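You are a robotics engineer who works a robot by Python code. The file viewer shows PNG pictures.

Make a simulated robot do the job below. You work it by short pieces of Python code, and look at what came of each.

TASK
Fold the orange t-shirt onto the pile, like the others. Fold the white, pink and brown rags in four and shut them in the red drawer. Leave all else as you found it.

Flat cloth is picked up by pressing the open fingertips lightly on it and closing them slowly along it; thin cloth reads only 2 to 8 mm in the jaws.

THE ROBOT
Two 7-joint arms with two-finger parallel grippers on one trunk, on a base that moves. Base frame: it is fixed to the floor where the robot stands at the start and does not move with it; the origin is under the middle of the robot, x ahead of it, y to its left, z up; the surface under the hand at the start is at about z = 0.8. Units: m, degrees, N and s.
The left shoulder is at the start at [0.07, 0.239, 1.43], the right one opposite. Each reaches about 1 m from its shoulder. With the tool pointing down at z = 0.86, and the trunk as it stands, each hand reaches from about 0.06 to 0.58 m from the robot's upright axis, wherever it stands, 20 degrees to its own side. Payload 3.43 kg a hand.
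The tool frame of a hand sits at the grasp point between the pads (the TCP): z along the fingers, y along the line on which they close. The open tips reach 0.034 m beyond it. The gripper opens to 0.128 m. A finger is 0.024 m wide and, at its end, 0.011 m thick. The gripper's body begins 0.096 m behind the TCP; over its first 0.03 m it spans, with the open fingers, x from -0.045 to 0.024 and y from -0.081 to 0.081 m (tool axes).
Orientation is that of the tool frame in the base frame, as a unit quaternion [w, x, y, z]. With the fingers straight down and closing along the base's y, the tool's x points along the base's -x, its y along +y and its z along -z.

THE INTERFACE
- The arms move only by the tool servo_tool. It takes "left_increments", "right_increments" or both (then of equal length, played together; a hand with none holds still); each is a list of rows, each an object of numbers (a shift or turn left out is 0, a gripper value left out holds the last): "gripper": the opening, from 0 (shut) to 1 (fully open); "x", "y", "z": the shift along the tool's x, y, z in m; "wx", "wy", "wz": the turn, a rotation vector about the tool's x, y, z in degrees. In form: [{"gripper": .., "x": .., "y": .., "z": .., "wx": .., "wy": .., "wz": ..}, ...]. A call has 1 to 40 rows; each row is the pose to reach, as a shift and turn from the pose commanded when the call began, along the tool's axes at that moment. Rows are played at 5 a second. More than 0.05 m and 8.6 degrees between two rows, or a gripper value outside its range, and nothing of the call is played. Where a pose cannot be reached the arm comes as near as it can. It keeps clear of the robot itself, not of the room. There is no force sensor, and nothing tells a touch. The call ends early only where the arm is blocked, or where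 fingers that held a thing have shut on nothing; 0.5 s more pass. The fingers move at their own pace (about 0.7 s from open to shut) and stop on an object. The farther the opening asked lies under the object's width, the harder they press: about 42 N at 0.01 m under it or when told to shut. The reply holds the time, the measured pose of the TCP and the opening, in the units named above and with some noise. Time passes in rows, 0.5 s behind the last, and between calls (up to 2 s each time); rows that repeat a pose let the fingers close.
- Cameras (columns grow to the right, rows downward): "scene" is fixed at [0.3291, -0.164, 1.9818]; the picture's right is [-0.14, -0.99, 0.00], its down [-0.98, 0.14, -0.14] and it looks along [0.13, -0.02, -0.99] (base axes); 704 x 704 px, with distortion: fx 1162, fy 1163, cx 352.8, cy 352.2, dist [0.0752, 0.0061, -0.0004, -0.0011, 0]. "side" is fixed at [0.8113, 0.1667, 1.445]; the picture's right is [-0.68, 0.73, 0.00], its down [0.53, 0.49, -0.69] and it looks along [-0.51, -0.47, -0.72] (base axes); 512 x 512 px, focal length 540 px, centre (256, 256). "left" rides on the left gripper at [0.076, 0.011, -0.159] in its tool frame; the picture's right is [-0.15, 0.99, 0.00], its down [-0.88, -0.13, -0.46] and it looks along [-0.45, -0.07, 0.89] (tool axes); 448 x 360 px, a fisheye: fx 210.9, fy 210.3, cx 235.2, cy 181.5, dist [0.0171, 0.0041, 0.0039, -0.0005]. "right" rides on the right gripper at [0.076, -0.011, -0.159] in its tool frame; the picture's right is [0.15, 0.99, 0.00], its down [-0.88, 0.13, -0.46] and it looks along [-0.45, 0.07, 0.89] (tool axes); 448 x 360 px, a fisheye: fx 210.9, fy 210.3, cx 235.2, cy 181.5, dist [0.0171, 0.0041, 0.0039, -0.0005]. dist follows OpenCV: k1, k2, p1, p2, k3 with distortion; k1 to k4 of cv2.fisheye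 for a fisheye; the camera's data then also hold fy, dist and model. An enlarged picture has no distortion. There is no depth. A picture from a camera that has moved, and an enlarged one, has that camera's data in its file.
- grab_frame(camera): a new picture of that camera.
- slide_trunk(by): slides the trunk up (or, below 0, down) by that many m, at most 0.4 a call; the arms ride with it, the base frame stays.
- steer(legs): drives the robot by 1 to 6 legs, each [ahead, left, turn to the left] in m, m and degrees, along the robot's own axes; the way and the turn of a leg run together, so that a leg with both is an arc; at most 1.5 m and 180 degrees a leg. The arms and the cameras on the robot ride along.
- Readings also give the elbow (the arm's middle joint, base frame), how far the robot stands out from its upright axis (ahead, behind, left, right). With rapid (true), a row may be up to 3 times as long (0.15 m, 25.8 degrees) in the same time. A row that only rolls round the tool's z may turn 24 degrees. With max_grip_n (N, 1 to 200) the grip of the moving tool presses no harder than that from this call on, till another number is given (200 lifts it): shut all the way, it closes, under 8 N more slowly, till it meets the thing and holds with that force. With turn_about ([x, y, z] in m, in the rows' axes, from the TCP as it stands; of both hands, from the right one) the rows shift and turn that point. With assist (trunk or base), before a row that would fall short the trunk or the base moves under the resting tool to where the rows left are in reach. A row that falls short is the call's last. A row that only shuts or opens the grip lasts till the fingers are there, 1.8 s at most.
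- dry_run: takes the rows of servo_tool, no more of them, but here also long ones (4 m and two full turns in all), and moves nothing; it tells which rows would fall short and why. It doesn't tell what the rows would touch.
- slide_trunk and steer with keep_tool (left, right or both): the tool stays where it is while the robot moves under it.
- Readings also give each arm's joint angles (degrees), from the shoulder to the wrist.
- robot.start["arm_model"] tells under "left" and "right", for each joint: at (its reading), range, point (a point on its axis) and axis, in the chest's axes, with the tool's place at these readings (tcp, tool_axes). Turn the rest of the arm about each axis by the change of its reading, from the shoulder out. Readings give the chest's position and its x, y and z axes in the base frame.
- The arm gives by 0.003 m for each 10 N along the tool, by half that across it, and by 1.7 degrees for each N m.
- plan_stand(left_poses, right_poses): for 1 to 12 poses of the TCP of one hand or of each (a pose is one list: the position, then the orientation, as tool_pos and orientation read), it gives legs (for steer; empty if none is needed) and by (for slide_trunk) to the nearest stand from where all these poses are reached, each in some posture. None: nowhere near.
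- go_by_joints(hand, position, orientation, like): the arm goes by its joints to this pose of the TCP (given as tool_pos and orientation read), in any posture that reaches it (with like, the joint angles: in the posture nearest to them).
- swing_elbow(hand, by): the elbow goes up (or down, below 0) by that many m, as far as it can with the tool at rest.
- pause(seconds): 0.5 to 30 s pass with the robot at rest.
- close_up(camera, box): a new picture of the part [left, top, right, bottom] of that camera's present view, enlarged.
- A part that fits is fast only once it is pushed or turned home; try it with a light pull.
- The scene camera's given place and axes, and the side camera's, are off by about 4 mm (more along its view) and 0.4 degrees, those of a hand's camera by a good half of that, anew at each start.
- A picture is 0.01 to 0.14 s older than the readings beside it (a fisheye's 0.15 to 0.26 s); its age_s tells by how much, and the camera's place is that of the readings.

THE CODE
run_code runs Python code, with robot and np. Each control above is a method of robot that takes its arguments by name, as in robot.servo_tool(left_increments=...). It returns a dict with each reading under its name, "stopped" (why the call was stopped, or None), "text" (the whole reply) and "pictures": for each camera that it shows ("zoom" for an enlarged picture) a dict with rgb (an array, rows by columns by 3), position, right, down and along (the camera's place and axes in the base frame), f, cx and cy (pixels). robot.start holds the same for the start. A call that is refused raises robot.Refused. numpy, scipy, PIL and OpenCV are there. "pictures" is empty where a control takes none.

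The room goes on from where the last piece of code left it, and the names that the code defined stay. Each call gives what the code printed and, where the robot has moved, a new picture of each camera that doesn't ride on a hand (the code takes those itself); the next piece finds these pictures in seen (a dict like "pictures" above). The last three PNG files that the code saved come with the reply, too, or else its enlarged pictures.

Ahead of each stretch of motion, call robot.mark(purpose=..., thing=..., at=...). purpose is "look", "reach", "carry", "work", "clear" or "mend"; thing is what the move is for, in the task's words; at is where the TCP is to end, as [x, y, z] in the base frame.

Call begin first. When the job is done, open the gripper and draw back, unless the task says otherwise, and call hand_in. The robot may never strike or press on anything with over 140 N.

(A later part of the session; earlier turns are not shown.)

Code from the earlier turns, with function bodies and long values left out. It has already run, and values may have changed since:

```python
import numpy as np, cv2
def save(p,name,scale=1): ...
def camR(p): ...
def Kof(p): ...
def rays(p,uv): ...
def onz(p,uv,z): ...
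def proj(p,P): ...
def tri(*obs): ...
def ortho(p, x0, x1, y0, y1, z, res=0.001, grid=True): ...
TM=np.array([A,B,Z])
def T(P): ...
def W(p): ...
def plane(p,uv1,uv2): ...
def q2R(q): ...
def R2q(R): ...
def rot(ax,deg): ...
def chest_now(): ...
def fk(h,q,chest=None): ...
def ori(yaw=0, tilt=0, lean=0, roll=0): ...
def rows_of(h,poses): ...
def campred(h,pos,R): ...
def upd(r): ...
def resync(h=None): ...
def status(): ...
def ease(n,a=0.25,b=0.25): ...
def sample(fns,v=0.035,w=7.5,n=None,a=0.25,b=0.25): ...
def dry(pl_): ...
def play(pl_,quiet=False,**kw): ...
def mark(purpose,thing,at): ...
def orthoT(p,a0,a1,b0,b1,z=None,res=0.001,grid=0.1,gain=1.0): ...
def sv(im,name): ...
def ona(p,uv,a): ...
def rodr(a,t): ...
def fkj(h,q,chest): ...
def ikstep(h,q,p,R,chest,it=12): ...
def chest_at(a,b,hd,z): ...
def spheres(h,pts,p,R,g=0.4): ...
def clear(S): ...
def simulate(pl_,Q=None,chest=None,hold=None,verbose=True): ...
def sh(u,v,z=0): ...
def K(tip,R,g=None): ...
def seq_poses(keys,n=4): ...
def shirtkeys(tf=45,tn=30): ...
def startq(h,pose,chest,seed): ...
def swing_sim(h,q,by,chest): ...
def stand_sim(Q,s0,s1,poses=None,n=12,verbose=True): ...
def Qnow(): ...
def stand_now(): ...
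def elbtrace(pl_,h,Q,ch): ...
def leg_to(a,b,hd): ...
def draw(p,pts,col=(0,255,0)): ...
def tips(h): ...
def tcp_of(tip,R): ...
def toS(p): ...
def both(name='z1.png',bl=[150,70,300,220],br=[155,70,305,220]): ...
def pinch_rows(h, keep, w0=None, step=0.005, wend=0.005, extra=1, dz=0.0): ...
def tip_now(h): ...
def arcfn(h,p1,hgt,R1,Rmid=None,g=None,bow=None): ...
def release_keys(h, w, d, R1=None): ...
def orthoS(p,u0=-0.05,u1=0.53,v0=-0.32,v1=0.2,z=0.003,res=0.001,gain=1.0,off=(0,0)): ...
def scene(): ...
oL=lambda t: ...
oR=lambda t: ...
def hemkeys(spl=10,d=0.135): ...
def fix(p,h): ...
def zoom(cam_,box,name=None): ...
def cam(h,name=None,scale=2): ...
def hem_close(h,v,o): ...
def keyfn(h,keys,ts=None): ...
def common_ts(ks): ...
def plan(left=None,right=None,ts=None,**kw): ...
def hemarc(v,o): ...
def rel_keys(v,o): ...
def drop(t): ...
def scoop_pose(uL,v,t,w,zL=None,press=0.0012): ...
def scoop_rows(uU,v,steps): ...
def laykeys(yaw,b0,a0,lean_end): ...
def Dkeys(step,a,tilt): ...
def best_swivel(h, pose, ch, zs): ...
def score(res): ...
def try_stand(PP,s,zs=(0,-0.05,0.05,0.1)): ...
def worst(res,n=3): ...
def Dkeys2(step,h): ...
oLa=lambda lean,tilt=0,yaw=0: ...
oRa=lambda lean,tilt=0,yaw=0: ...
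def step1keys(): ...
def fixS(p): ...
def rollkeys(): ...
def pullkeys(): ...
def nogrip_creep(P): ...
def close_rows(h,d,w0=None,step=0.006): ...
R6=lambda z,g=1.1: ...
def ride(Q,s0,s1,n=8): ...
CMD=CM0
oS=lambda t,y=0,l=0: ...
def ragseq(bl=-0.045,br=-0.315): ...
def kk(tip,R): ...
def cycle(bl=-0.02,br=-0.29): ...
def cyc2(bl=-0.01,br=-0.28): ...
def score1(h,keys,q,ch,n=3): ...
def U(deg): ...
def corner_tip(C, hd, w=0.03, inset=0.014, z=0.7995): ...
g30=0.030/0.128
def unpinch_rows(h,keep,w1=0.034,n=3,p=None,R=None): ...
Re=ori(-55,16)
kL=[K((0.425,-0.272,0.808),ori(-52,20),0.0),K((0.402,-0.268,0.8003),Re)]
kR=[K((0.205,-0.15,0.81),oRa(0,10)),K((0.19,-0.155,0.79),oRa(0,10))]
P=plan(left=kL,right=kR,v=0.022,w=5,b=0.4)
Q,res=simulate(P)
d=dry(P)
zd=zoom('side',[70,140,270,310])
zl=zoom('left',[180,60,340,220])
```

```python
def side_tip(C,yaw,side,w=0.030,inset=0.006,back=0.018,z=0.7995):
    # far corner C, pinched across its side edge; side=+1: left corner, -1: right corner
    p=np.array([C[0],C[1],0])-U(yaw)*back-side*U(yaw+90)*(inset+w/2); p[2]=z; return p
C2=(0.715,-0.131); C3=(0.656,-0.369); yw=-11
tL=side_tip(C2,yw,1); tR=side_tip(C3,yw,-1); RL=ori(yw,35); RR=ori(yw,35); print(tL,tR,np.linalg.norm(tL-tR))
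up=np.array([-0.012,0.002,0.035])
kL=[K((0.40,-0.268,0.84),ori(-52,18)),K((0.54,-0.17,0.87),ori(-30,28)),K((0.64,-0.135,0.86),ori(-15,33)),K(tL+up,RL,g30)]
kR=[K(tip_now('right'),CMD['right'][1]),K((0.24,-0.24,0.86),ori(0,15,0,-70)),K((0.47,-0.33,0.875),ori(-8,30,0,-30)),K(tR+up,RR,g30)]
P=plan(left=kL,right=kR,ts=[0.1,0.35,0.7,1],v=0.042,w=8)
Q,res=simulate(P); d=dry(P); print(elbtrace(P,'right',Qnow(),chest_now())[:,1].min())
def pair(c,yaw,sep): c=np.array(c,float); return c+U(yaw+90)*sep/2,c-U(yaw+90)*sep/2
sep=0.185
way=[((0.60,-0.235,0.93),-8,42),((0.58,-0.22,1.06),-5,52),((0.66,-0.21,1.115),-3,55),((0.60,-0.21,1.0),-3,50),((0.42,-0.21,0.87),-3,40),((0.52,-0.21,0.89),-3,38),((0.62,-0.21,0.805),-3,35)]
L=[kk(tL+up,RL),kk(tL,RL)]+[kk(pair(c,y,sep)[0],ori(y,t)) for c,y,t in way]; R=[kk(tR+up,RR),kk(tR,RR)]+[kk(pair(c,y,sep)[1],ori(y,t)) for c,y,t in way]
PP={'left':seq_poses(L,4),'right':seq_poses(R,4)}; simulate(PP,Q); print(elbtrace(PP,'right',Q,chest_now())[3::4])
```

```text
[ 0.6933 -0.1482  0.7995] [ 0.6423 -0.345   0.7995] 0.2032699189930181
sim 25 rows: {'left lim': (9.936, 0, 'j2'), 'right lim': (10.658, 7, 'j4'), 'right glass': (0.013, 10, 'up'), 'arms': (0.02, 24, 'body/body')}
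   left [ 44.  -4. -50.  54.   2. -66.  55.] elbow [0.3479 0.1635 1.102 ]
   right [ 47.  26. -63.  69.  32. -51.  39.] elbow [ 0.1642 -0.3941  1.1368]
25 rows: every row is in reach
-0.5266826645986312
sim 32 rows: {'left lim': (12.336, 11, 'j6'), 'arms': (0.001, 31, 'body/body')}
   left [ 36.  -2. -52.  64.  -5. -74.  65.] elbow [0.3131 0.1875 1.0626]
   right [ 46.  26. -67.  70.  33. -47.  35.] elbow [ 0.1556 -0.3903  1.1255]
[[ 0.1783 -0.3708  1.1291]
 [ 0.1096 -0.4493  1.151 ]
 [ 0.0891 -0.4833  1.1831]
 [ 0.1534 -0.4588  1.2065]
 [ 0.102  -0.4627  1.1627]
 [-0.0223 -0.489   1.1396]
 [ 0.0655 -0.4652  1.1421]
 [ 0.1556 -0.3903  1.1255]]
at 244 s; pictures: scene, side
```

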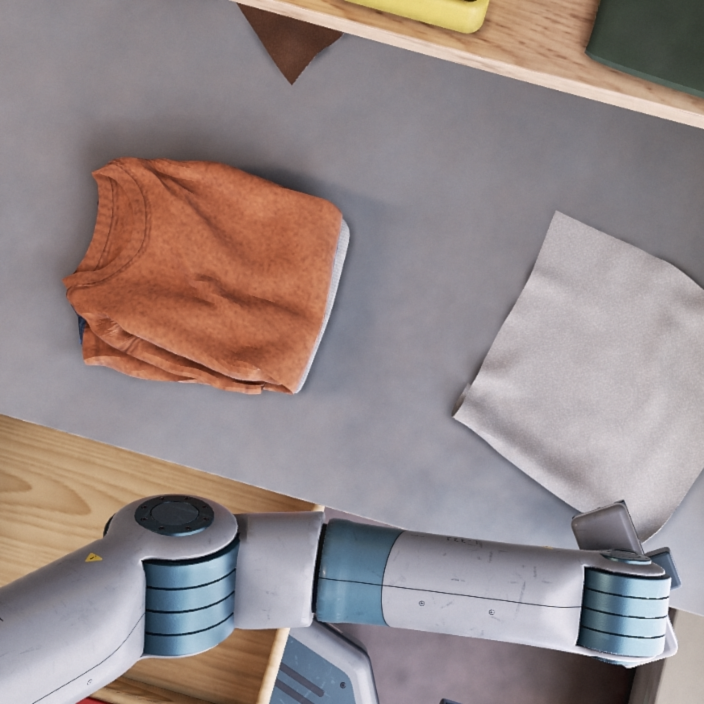

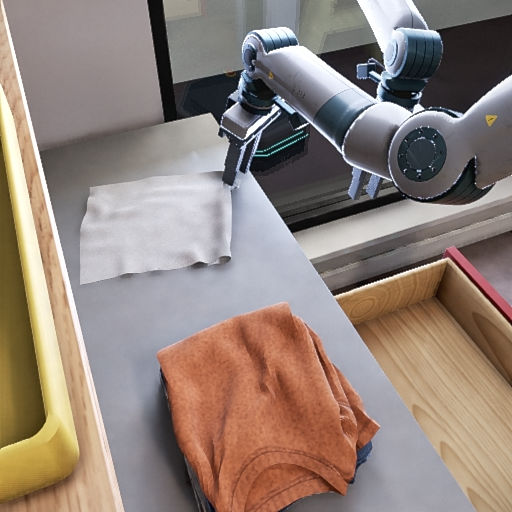

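```python
toe=15
RL=ori(yw-toe,35); RR=ori(yw+toe,35)
def diag_tip(C,yaw,side,toe,w=0.030,inset=0.006,back=0.013,z=0.7995):
    # outer pad face at 'inset' inside the side edge and 'back' from the far edge; closing line turned by toe
    o=np.array([C[0],C[1],0])-U(yaw)*back-side*U(yaw+90)*inset; p=o-side*U(yaw+90-side*toe)*w/2; p[2]=z; return p
tL=diag_tip(C2,yw,1,toe); tR=diag_tip(C3,yw,-1,toe); print(tL,tR)
kL=[K((0.405,-0.265,0.845),ori(-52,18)),K((0.55,-0.15,0.87),ori(-35,28)),K((0.645,-0.125,0.86),ori(-28,33)),K(tL+up,RL,g30)]
kR=[K(tip_now('right'),CMD['right'][1]),K((0.27,-0.20,0.84),ori(0,14,0,-75)),K((0.47,-0.29,0.87),ori(2,28,0,-35)),K(tR+up,RR,g30)]
P=plan(left=kL,right=kR,ts=[0.1,0.38,0.7,1],v=0.042,w=8)
Q,res=simulate(P); d=dry(P); print(elbtrace(P,'right',Qnow(),chest_now())[:,1].min())
sep=0.18
L=[kk(tL+up,RL),kk(tL,RL)]+[kk(pair(c,y,sep)[0],ori(y-toe,t)) for c,y,t in way]; R=[kk(tR+up,RR),kk(tR,RR)]+[kk(pair(c,y,sep)[1],ori(y+toe,t)) for c,y,t in way]
PP={'left':seq_poses(L,4),'right':seq_poses(R,4)}; simulate(PP,Q); print(elbtrace(PP,'right',Q,chest_now())[3::4,1])
if 'every row' in d['text'] and res['arms'][0]>0.02 and res['right glass'][0]>0.02:
    mark('reach','white rag',kL[-1][0]); r=play(P)
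    za,zb=both('z1.png')
```

```text
[ 0.6945 -0.1479  0.7995] [ 0.6433 -0.3457  0.7995]
sim 24 rows: {'left lim': (9.992, 0, 'j2'), 'right lim': (14.619, 6, 'j4'), 'right glass': (0.041, 11, 'up')}
   left [ 43.   1. -51.  59.  12. -60.  38.] elbow [0.3577 0.1985 1.0962]
   right [ 49.  29. -65.  66.  48. -44.  16.] elbow [ 0.1603 -0.4102  1.1494]
24 rows: every row is in reach
-0.4994203025208165
sim 32 rows: {'right glass': (0.036, 23, 'up'), 'arms': (0.035, 31, 'body/body')}
   left [ 35.   2. -52.  69.   2. -67.  51.] elbow [0.3187 0.2229 1.0557]
   right [ 47.  28. -68.  66.  51. -40.   9.] elbow [ 0.156  -0.4036  1.1385]
[-0.3854 -0.4678 -0.5035 -0.4798 -0.4823 -0.504  -0.4811 -0.4036]
t 249.4 stopped None robot [-0.0689  0.0982] -17.6 chest z 1.3939
  left tcp [ 0.6723 -0.1418  0.8694] cmd [ 0.6731 -0.1413  0.8687] rerr 0.3 w 0.0311 elb [0.3572 0.1981 1.095 ] [43.1, 0.9, -51.0, 59.7, 11.1, -60.9, 38.7]
  right tcp [ 0.6204 -0.3444  0.8691] cmd [ 0.6209 -0.3444  0.8687] rerr 0.3 w 0.0292 elb [ 0.1586 -0.4133  1.149 ] [48.8, 29.1, -64.5, 66.8, 47.0, -44.3, 15.9]
at 249 s; pictures: scene, side, z1.png
```

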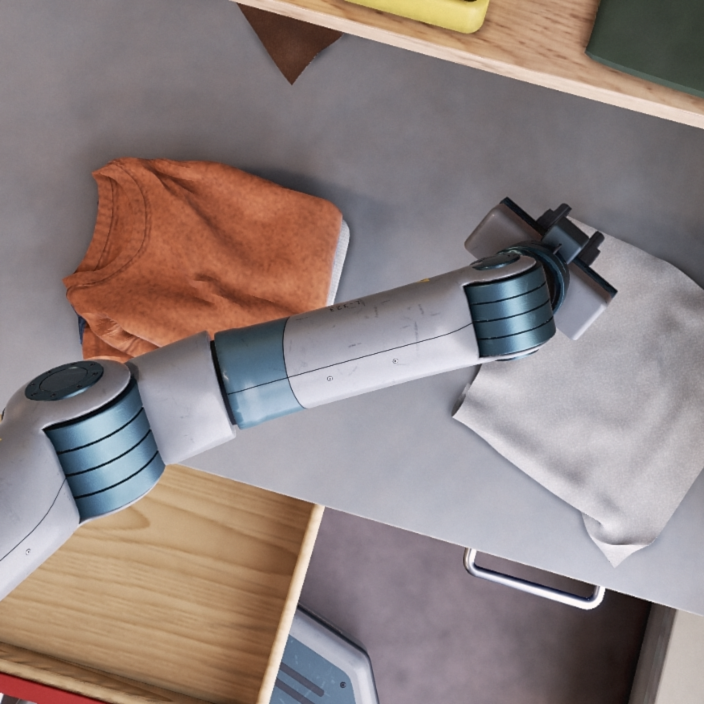

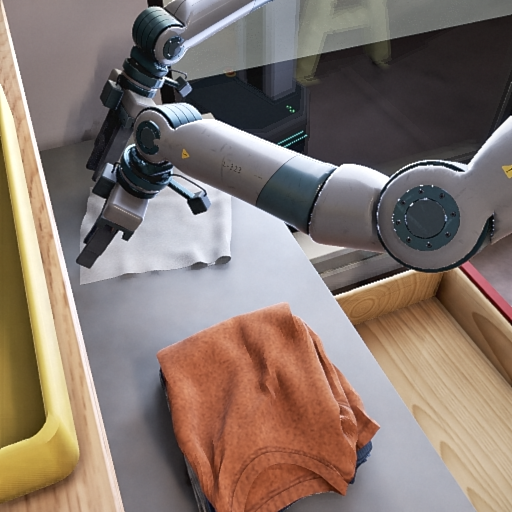

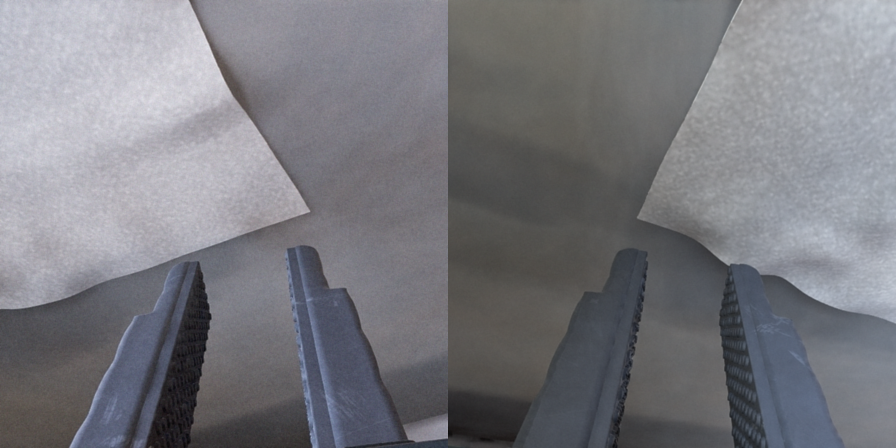

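```python
C2=T(onz(za,[[310,212]],0.802))[0]; C3=T(onz(zb,[[637-448,218]],0.802))[0]; print(C2,C3)
tL=diag_tip(C2,yw,1,toe); tR=diag_tip(C3,yw,-1,toe)
def pinch2(targets,n=4,w0=0.030):
    # targets: {hand:(tip,R,keep_dir)}: go down and pinch
    P=plan(**{h:[K(t,R,w0/0.128)] for h,(t,R,k) in targets.items()},n=n,a=0.2,b=0.7)
    for h,(t,R,k) in targets.items():
        sav=list(CMD[h]); CMD[h]=[P[h][-1][0],R]; P[h]+=pinch_rows(h,k,w0=w0,extra=0); CMD[h]=sav
    return P
assert np.linalg.norm(C2[:2]-[0.715,-0.131])<0.012 and np.linalg.norm(C3[:2]-[0.656,-0.369])<0.012
P=pinch2({'left':(tL,RL,-U(yw+90)),'right':(tR,RR,U(yw+90))})
mark('reach','white rag',tcp_of(tL,RL)); r=play(P)
za,zb=both('z1.png')
```

```text
[ 0.7107 -0.129   0.802 ] [ 0.6552 -0.3647  0.802 ]
t 251.8 stopped None robot [-0.0689  0.0982] -17.6 chest z 1.3939
  left tcp [ 0.674  -0.1526  0.8357] cmd [ 0.6753 -0.1525  0.8337] rerr 0.6 w 0.0 elb [0.35   0.1752 1.097 ] [43.3, -2.4, -51.0, 50.2, 9.5, -53.7, 38.8]
  right tcp [ 0.631  -0.3298  0.8364] cmd [ 0.6312 -0.3296  0.8337] rerr 0.3 w 0.0 elb [ 0.1732 -0.3848  1.135 ] [47.9, 24.6, -64.6, 59.6, 45.9, -40.6, 14.3]
at 252 s; pictures: scene, side, z1.png
```

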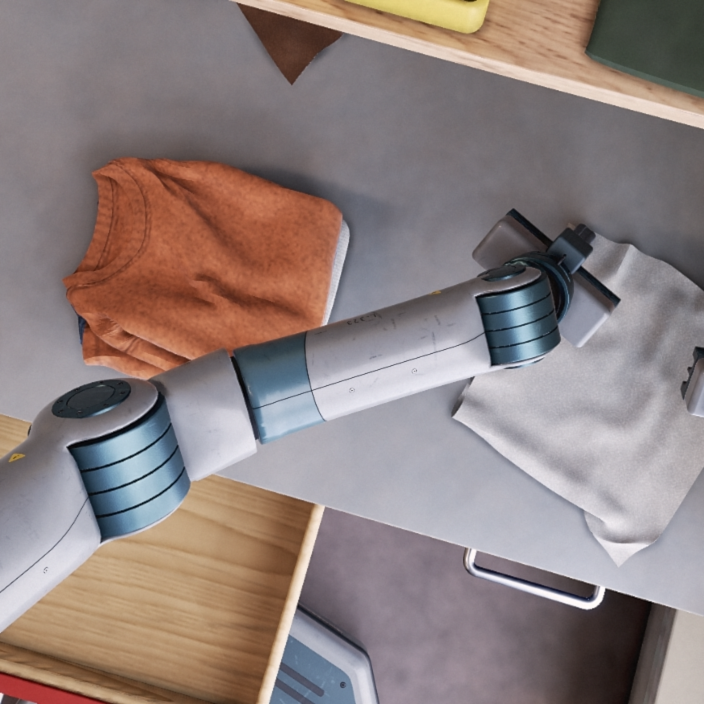

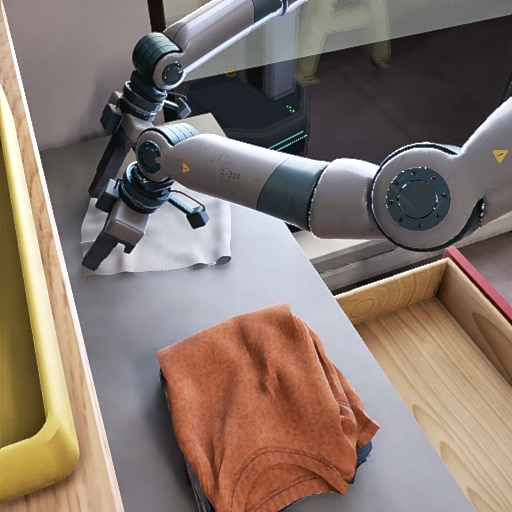

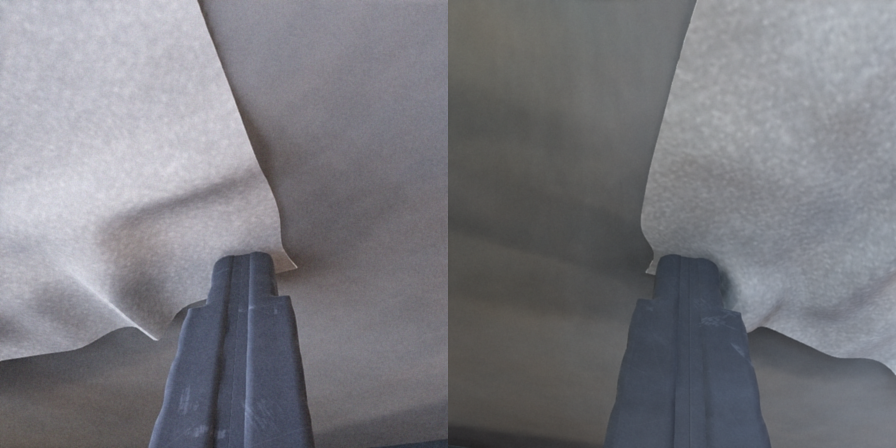

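```python
za=zoom('left',[110,60,310,260]); zb=zoom('right',[150,60,350,260])
sv(np.hstack([orthoT(za,0.60,0.76,-0.26,-0.10,z=0.803,res=0.00025,grid=0.02),orthoT(zb,0.57,0.73,-0.40,-0.24,z=0.803,res=0.00025,grid=0.02)]),'a.png')
zd=zoom('side',[60,170,180,290],'b.png'); zs=fixS(zoom('scene',[520,180,704,364],'c.png'))
print(tip_now('left'),tip_now('right'))
```

```text
[ 0.6848 -0.1571  0.7995] [ 0.6417 -0.3289  0.7995]
at 252 s; pictures: a.png, b.png, c.png
```

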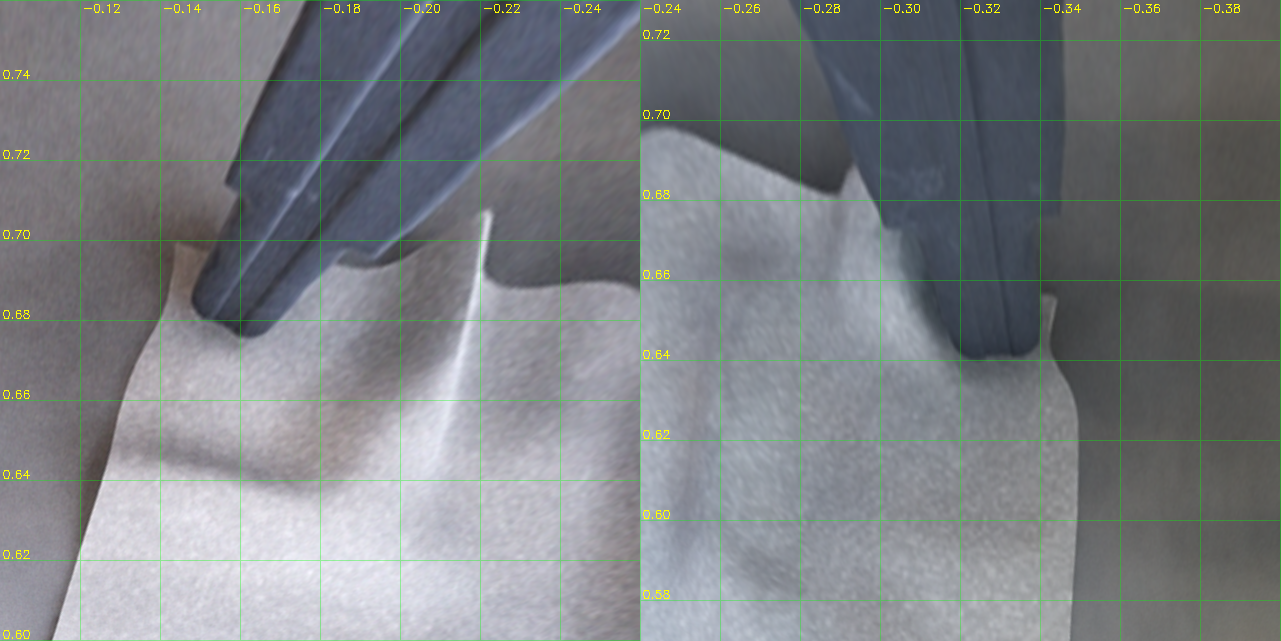

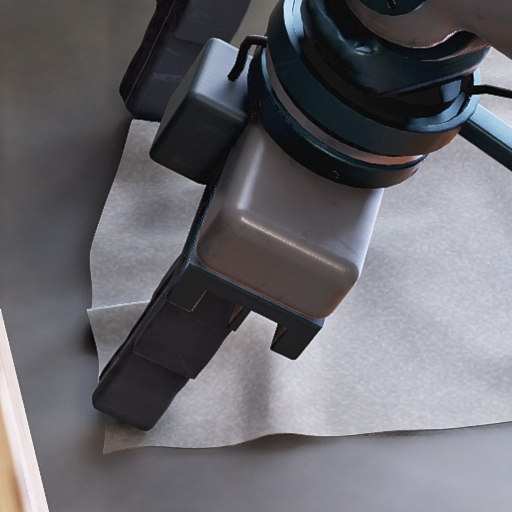

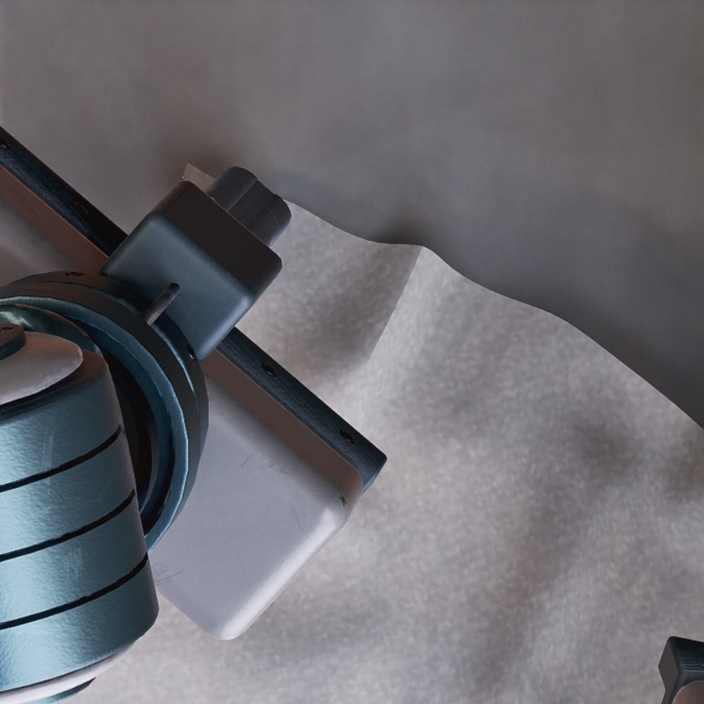

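```python
w46=0.046; g46=w46/0.128
RL2=ori(yw-45,24); RR2=ori(yw+45,21)
tL2=corner_tip(C2,yw-135,w46,0.012); tR2=corner_tip(C3,yw+135,w46,0.012); print(tL2,tR2)
oL=tip_now('left')+U(yw+90-toe)*0.022; oR=tip_now('right')-U(yw+90+toe)*0.022
kL=[K(oL+[0,0,0.001],RL,0.0),K(oL+[0,0,0.016],ori(yw-25,31),0.0),K(tL2+[-0.004,0.003,0.028],RL2,g46)]
kR=[K(oR+[0,0,0.001],RR,0.0),K(oR+[0,0,0.016],ori(yw+25,30),0.0),K(tR2+[-0.004,-0.003,0.028],RR2,g46)]
P=nogrip_creep(plan(left=kL,right=kR,ts=[0.35,0.6,1],n=9,w=8))
Q,res=simulate(P); d=dry(P)
if 'every row' in d['text'] and res['arms'][0]>0.02:
    mark('mend','white rag',kL[-1][0]); r=play(P)
    za,zb=both('z1.png',[130,60,320,250],[140,60,330,250])
```

```text
[ 0.6817 -0.1485  0.7995] [ 0.6357 -0.3357  0.7995]
sim 9 rows: {'left shelf': (0.048, 8, 'wrist'), 'arms': (0.041, 0, 'body/body')}
   left [ 52.   1. -53.  44.  42. -59.  -6.] elbow [0.3971 0.1861 1.144 ]
   right [ 59.  20. -68.  40.  77. -57. -38.] elbow [ 0.2355 -0.3646  1.1907]
9 rows: every row is in reach
t 254.2 stopped None robot [-0.069   0.0982] -17.6 chest z 1.3942
  left tcp [ 0.675  -0.1426  0.8646] cmd [ 0.6756 -0.1424  0.863 ] rerr 0.2 w 0.0459 elb [0.3962 0.1893 1.143 ] [51.6, 1.5, -53.9, 46.6, 41.6, -60.0, -4.2]
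  right tcp [ 0.6294 -0.3396  0.8637] cmd [ 0.6301 -0.3398  0.8632] rerr 0.3 w 0.0462 elb [ 0.2313 -0.3676  1.188 ] [58.2, 19.9, -66.5, 42.0, 74.6, -57.6, -37.2]
at 254 s; pictures: scene, side, z1.png
```

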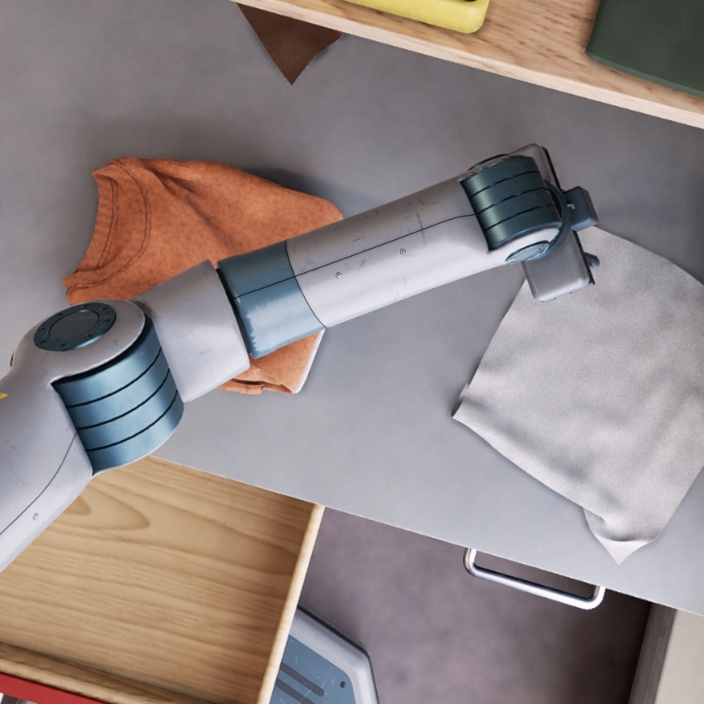

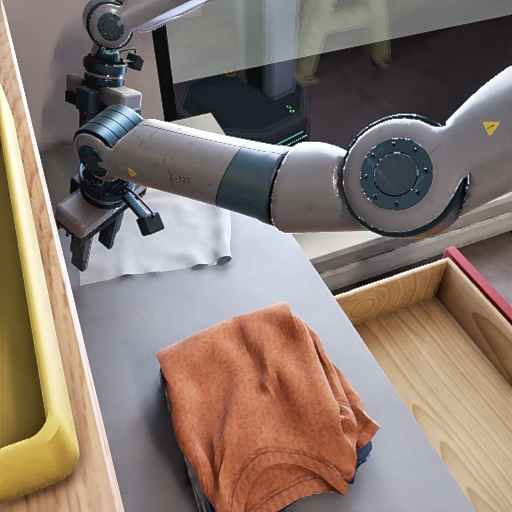

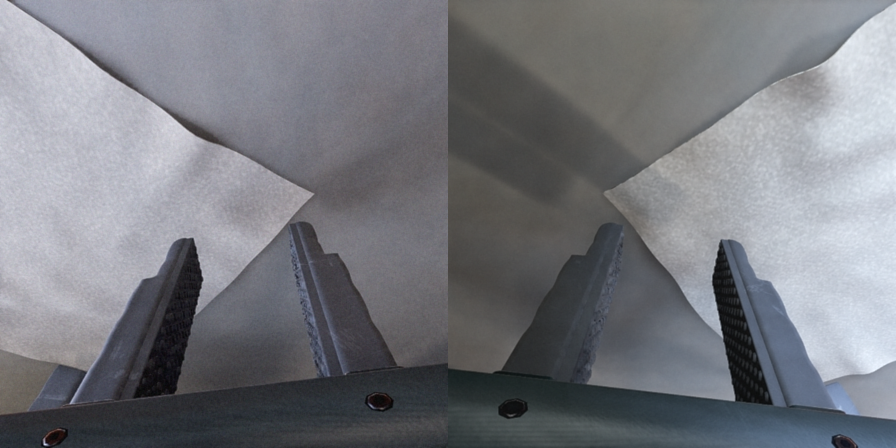

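```python
C2=T(onz(za,[[314,193]],0.802))[0]; C3=T(onz(zb,[[604-448,191]],0.802))[0]; print(C2,C3)
assert np.linalg.norm(C2[:2]-[0.711,-0.129])<0.015 and np.linalg.norm(C3[:2]-[0.655,-0.365])<0.015
def pinch2(targets,n=3,w0=0.046,step=0.006):
    P=plan(**{h:[K(t,R,w0/0.128)] for h,(t,R,k) in targets.items()},n=n,a=0.2,b=0.7)
    for h,(t,R,k) in targets.items():
        sav=list(CMD[h]); CMD[h]=[P[h][-1][0],R]; pr=pinch_rows(h,k,w0=w0,step=step,extra=0,wend=0.003); CMD[h]=sav
        gs=[w0/0.128]+[x[2] for x in pr]; pr=pr+[pr[-1]]          # the arm lags the fingers by about a row
        P[h]+=[(p,R_,g) for (p,R_,_),g in zip(pr,gs)]
    return P
tL2=corner_tip(C2,yw-135,w46,0.013,z=0.799); tR2=corner_tip(C3,yw+135,w46,0.013,z=0.799)
P=pinch2({'left':(tL2,RL2,U(yw-135)),'right':(tR2,RR2,U(yw+135))})
mark('reach','white rag',tcp_of(tL2,RL2)); r=play(P)
za,zb=both('z1.png',[130,60,320,250],[140,60,330,250])
```

```text
[ 0.7115 -0.1264  0.802 ] [ 0.6531 -0.3698  0.802 ]
t 257.3 stopped None robot [-0.0689  0.0982] -17.6 chest z 1.3942
  left tcp [ 0.6614 -0.1559  0.8369] cmd [ 0.6617 -0.1554  0.8345] rerr 0.4 w 0.0019 elb [0.3842 0.1697 1.137 ] [50.5, -1.5, -54.2, 41.6, 40.1, -56.1, -4.7]
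  right tcp [ 0.6199 -0.3232  0.8377] cmd [ 0.6194 -0.3232  0.8347] rerr 0.5 w 0.0019 elb [ 0.227 -0.363  1.176] [56.6, 19.5, -69.2, 42.5, 75.1, -54.4, -35.6]
at 257 s; pictures: scene, side, z1.png
```

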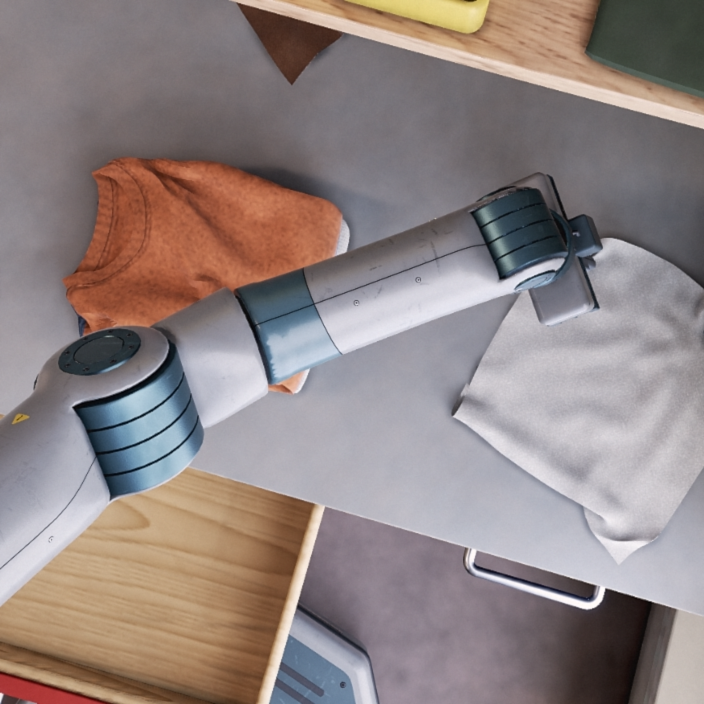

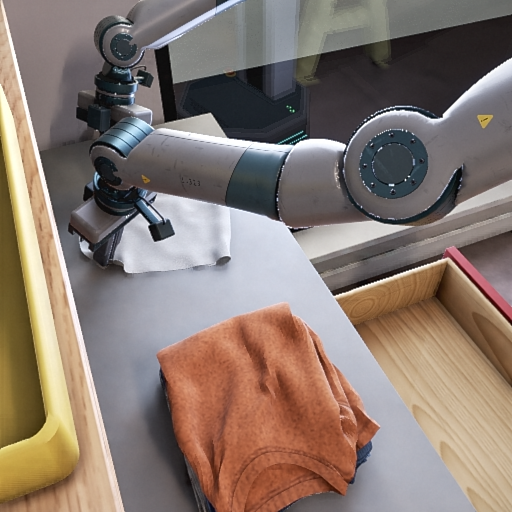

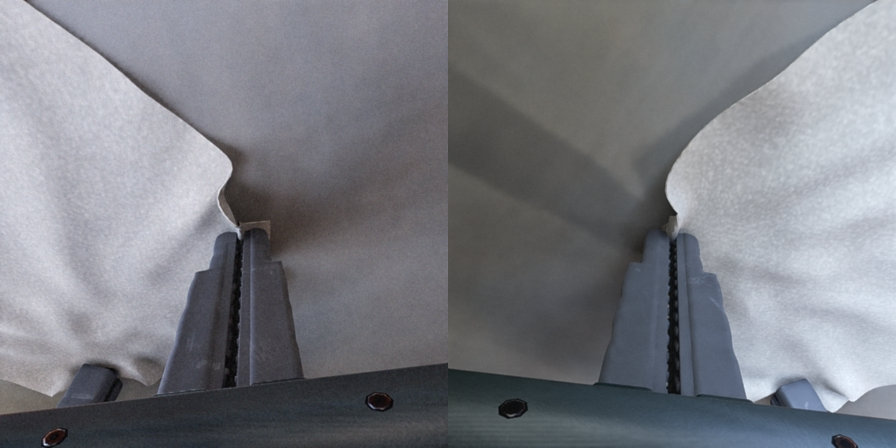

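```python
def grip_frame():
    tl,tr=tip_now('left'),tip_now('right'); dd=tl-tr
    return dict(y=np.degrees(np.arctan2(dd[1],dd[0]))-90,sep=np.linalg.norm(dd),c=(tl+tr)/2,R={h:CMD[h][1].copy() for h in CMD})
def pairkeys(G,way,g=0.0):
    out={'left':[],'right':[]}
    for c,y,p,sep in way:
        M=TM.T@rot([0,0,1],y)@rot([0,1,0],-p)@rot([0,0,1],-G['y'])@TM
        for h,t in zip(('left','right'),pair(c,y,sep)): out[h].append(K(t,M@G['R'][h],g))
    return out
G=grip_frame(); print(G['y'],G['sep'],G['c'])
sp=G['sep']+0.006
way1=[((0.605,-0.235,0.88),-12,10,sp),((0.58,-0.225,0.99),-9,26,sp),((0.63,-0.225,1.085),-7,36,sp)]
way2=[((0.64,-0.225,1.04),-7,32,sp),((0.55,-0.215,0.95),-7,24,sp),((0.42,-0.20,0.87),-7,14,sp)]
way3=[((0.51,-0.21,0.88),-7,8,sp),((0.59,-0.22,0.805),-7,0,sp)]
ks=pairkeys(G,way1+way2+way3)
P=plan(**ks); Q,res=simulate(P); d=dry(P); print(elbtrace(P,'right',Qnow(),chest_now())[:,1].min())
```

```text
-14.696584097576121 0.1691522107150727 [ 0.6424 -0.2403  0.799 ]
sim 39 rows: {'right glass': (0.024, 26, 'up')}
   left [ 42.   6. -55.  66.  29. -67.  15.] elbow [0.3596 0.2344 1.0853]
   right [ 55.  26. -73.  56.  76. -55. -36.] elbow [ 0.1936 -0.4011  1.1743]
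39 rows: every row is in reach
-0.5157112100597028
at 257 s; pictures: scene, side
```

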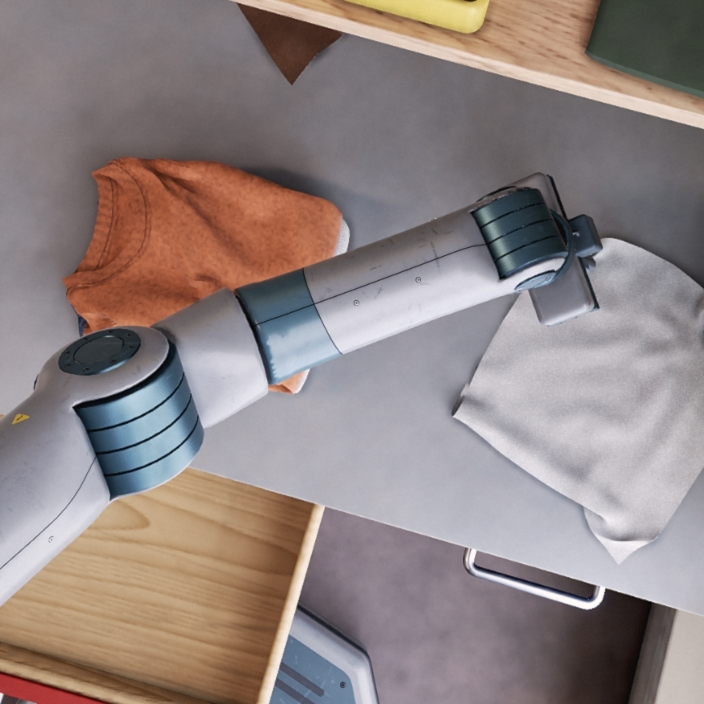

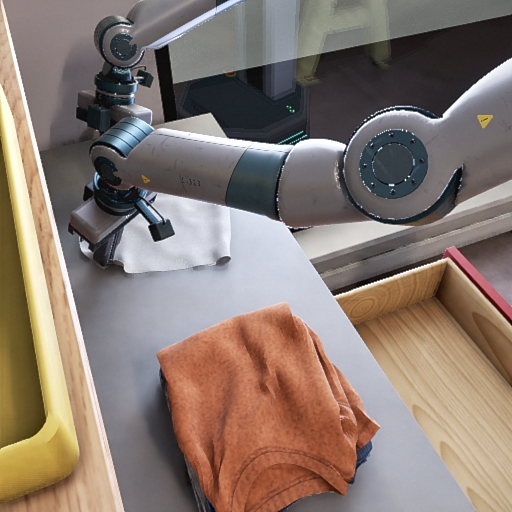

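```python
way1=[((0.62,-0.235,0.88),-12,12,sp),((0.615,-0.228,0.99),-9,28,sp),((0.64,-0.225,1.085),-7,38,sp)]
ks=pairkeys(G,way1); P=plan(**ks,v=0.033,b=0.4); Q,res=simulate(P)
assert res['left shelf'][0]>0.025
mark('work','white rag',ks['left'][-1][0]); r=play(P)
lc=cam('left'); rc=cam('right'); sv(cv2.resize(np.hstack([lc['rgb'],rc['rgb']]),None,fx=1.7,fy=1.7,interpolation=cv2.INTER_CUBIC),'h.png')
```

```text
sim 12 rows: {'right glass': (0.041, 11, 'up')}
   left [ 48.  12. -58. 102.   2. -81.  26.] elbow [0.4012 0.2727 1.1221]
   right [ 58.  45. -64.  99.  47. -45.  -8.] elbow [ 0.1119 -0.4991  1.2336]
t 260.2 stopped None robot [-0.069   0.0982] -17.6 chest z 1.394
  left tcp [ 0.6257 -0.1327  1.1125] cmd [ 0.627  -0.1327  1.1113] rerr 0.2 w 0.0019 elb [0.3997 0.2697 1.122 ] [47.8, 12.0, -57.9, 102.5, 1.4, -81.4, 25.6]
  right tcp [ 0.6048 -0.3105  1.1124] cmd [ 0.6064 -0.3106  1.1123] rerr 0.4 w 0.0019 elb [ 0.1111 -0.4981  1.229 ] [57.0, 44.3, -62.8, 100.0, 46.1, -45.7, -8.1]
at 262 s; pictures: scene, side, h.png
```

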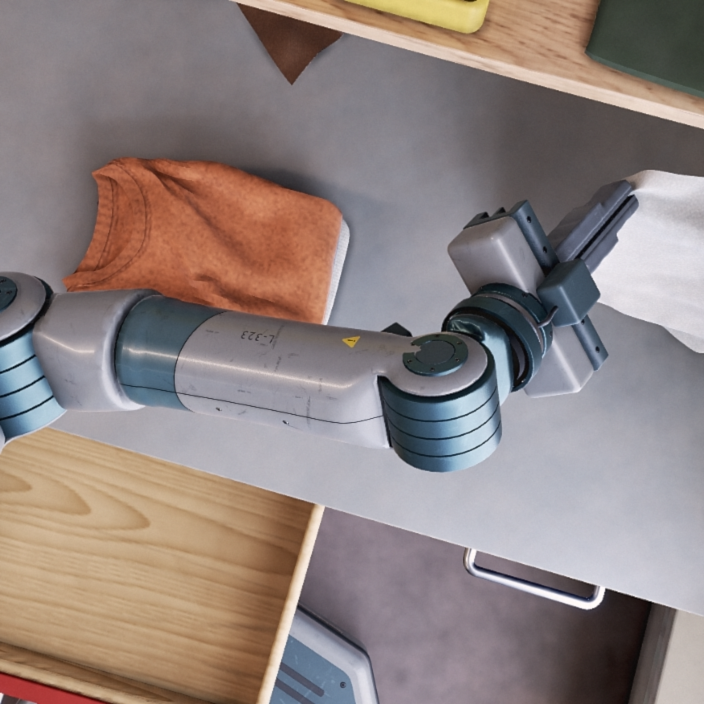

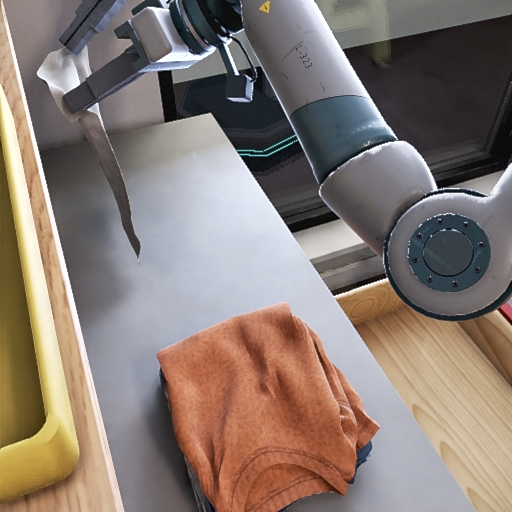

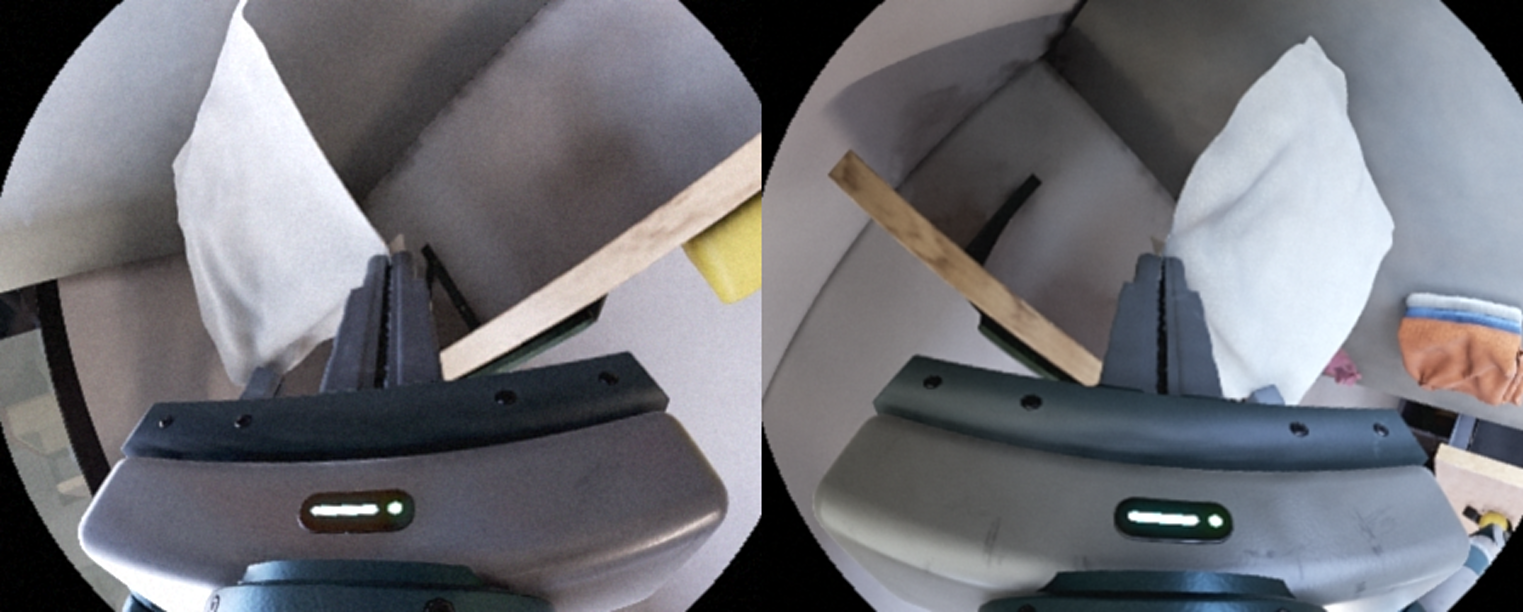

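```python
sd=seen['side']
X,e=tri((sd,(138.5,263)),(rc,(370.6,135))); print('left bottom',T(X),e)
X,e=tri((lc,(102,97)),(rc,(322.5,22))); print('right bottom',T(X),e)
zd=zoom('side',[20,30,270,280],'a.png')
```

```text
left bottom [ 0.6189 -0.1019  0.8456] [0.0012850752569087901, 0.0012850752569086453]
right bottom [ 0.6289 -0.3297  0.7985] [0.0027762819982624877, 0.0027762819982625328]
at 262 s; pictures: a.png
```

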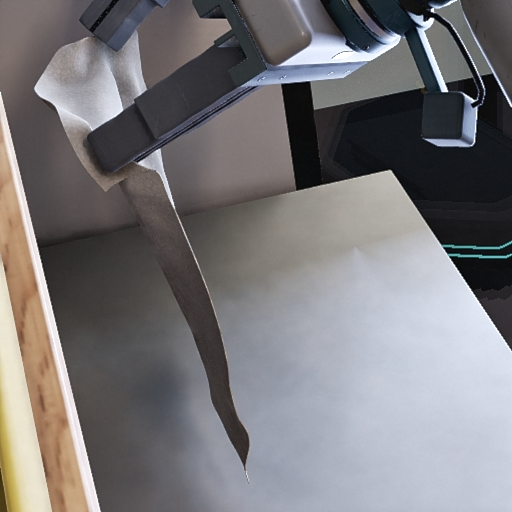

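```python
way2=[((0.665,-0.228,1.058),-7,35,sp),((0.60,-0.22,1.005),-7,30,sp),((0.50,-0.21,0.925),-7,22,sp),((0.405,-0.20,0.87),-7,14,sp)]
ks=pairkeys(G,way2); P=plan(**ks,v=0.03,b=0.35); Q,res=simulate(P)
assert res['left shelf'][0]>0.025 and res['right glass'][0]>0.01
mark('work','white rag',ks['left'][-1][0]); r=play(P)
s=fixS(scene()); zd=zoom('side',[70,130,290,320])
sv(np.hstack([orthoT(p,0.33,0.78,-0.42,0.03,z=0.803,res=0.0007,grid=0.05) for p in (s,zd)]),'a.png')
```

```text
sim 18 rows: {'right glass': (0.021, 17, 'up')}
   left [ 26.  11. -65. 110.   0. -87.  35.] elbow [0.2734 0.3007 1.0152]
   right [ 38.  55. -70. 113.  44. -48.  -1.] elbow [-0.0068 -0.5192  1.1901]
t 266.1 stopped None robot [-0.0689  0.0982] -17.6 chest z 1.3939
  left tcp [ 0.4033 -0.1091  0.9048] cmd [ 0.4047 -0.1092  0.9038] rerr 0.1 w 0.0019 elb [0.2738 0.2989 1.016 ] [25.8, 11.0, -65.6, 109.8, 0.4, -87.2, 35.9]
  right tcp [ 0.383  -0.2866  0.9046] cmd [ 0.3844 -0.2871  0.9043] rerr 0.2 w 0.0019 elb [-0.0058 -0.5186  1.188 ] [38.3, 54.9, -70.2, 113.1, 43.4, -48.8, 0.2]
at 266 s; pictures: scene, side, a.png
```

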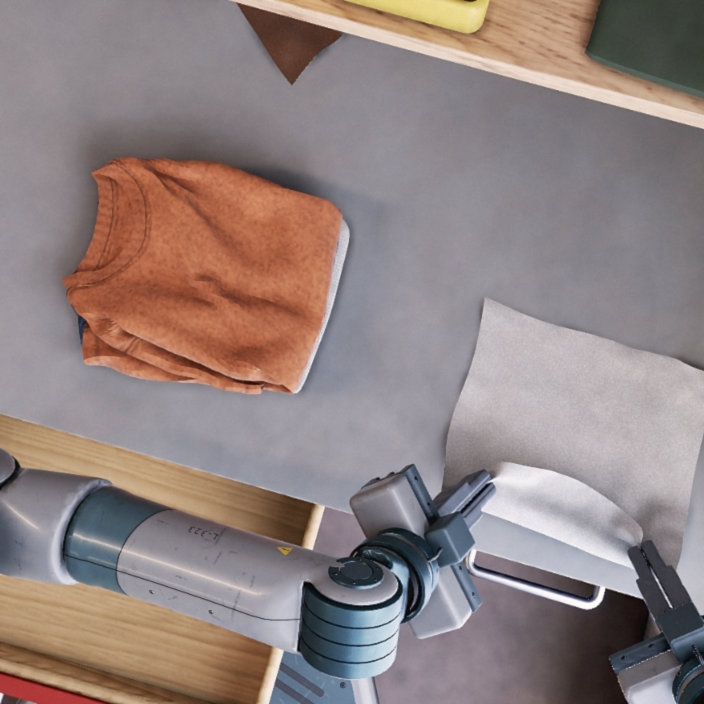

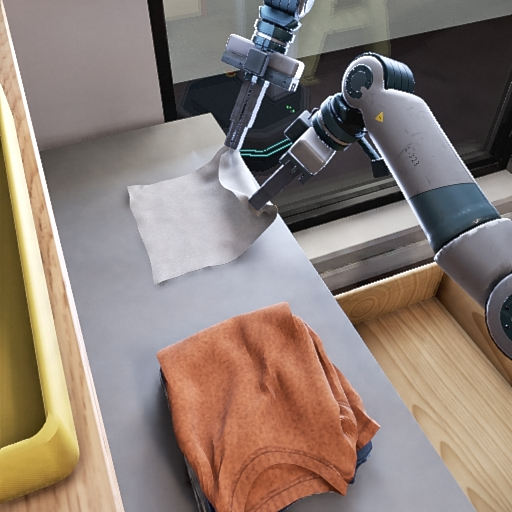

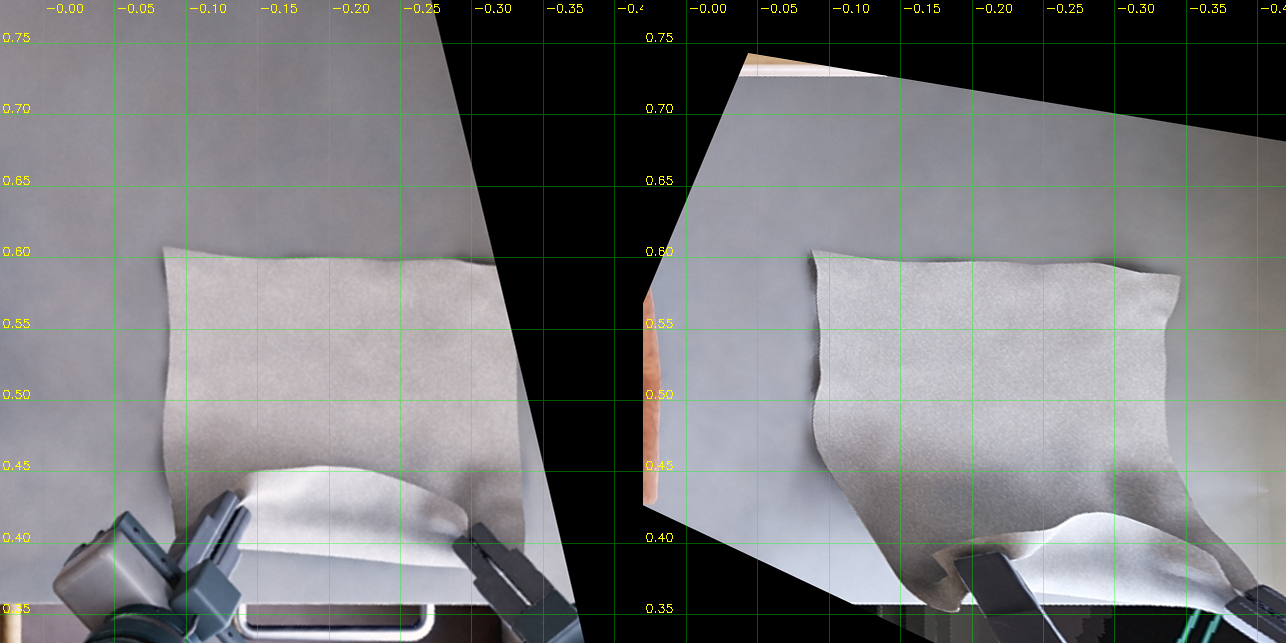

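```python
sp0=G['sep']+0.002
way3=[((0.47,-0.205,0.872),-5,9,sp),((0.525,-0.208,0.845),-3,4,sp),((0.556,-0.209,0.807),-2.5,0,sp0)]
ks=pairkeys(G,way3); P=plan(**ks,v=0.025,b=0.45); Q,res=simulate(P)
mark('work','white rag',ks['left'][-1][0]); r=play(P)
s=fixS(scene()); zd=zoom('side',[70,130,290,320]); za,zb=both('z1.png',[110,40,330,260],[130,40,350,260])
sv(np.hstack([orthoT(p,0.38,0.68,-0.38,-0.03,z=0.804,res=0.0005,grid=0.05) for p in (s,zd)]),'a.png')
```

```text
sim 11 rows: {'right glass': (0.022, 0, 'up')}
   left [ 37.   7. -55.  76.  24. -72.  24.] elbow [0.3365 0.2528 1.0626]
   right [ 54.  30. -74.  64.  76. -56. -36.] elbow [ 0.1739 -0.4185  1.173 ]
t 268.8 stopped None robot [-0.069   0.0982] -17.6 chest z 1.3933
  left tcp [ 0.5559 -0.1206  0.8436] cmd [ 0.557  -0.1209  0.8425] rerr 0.3 w 0.0019 elb [0.335  0.2528 1.061 ] [36.6, 7.1, -54.5, 77.3, 22.8, -72.7, 24.8]
  right tcp [ 0.5499 -0.2954  0.8432] cmd [ 0.5509 -0.2959  0.8427] rerr 0.3 w 0.0019 elb [ 0.1721 -0.4215  1.172 ] [53.7, 29.9, -73.9, 65.2, 74.9, -56.0, -34.5]
at 269 s; pictures: scene, side, z1.png, a.png
```

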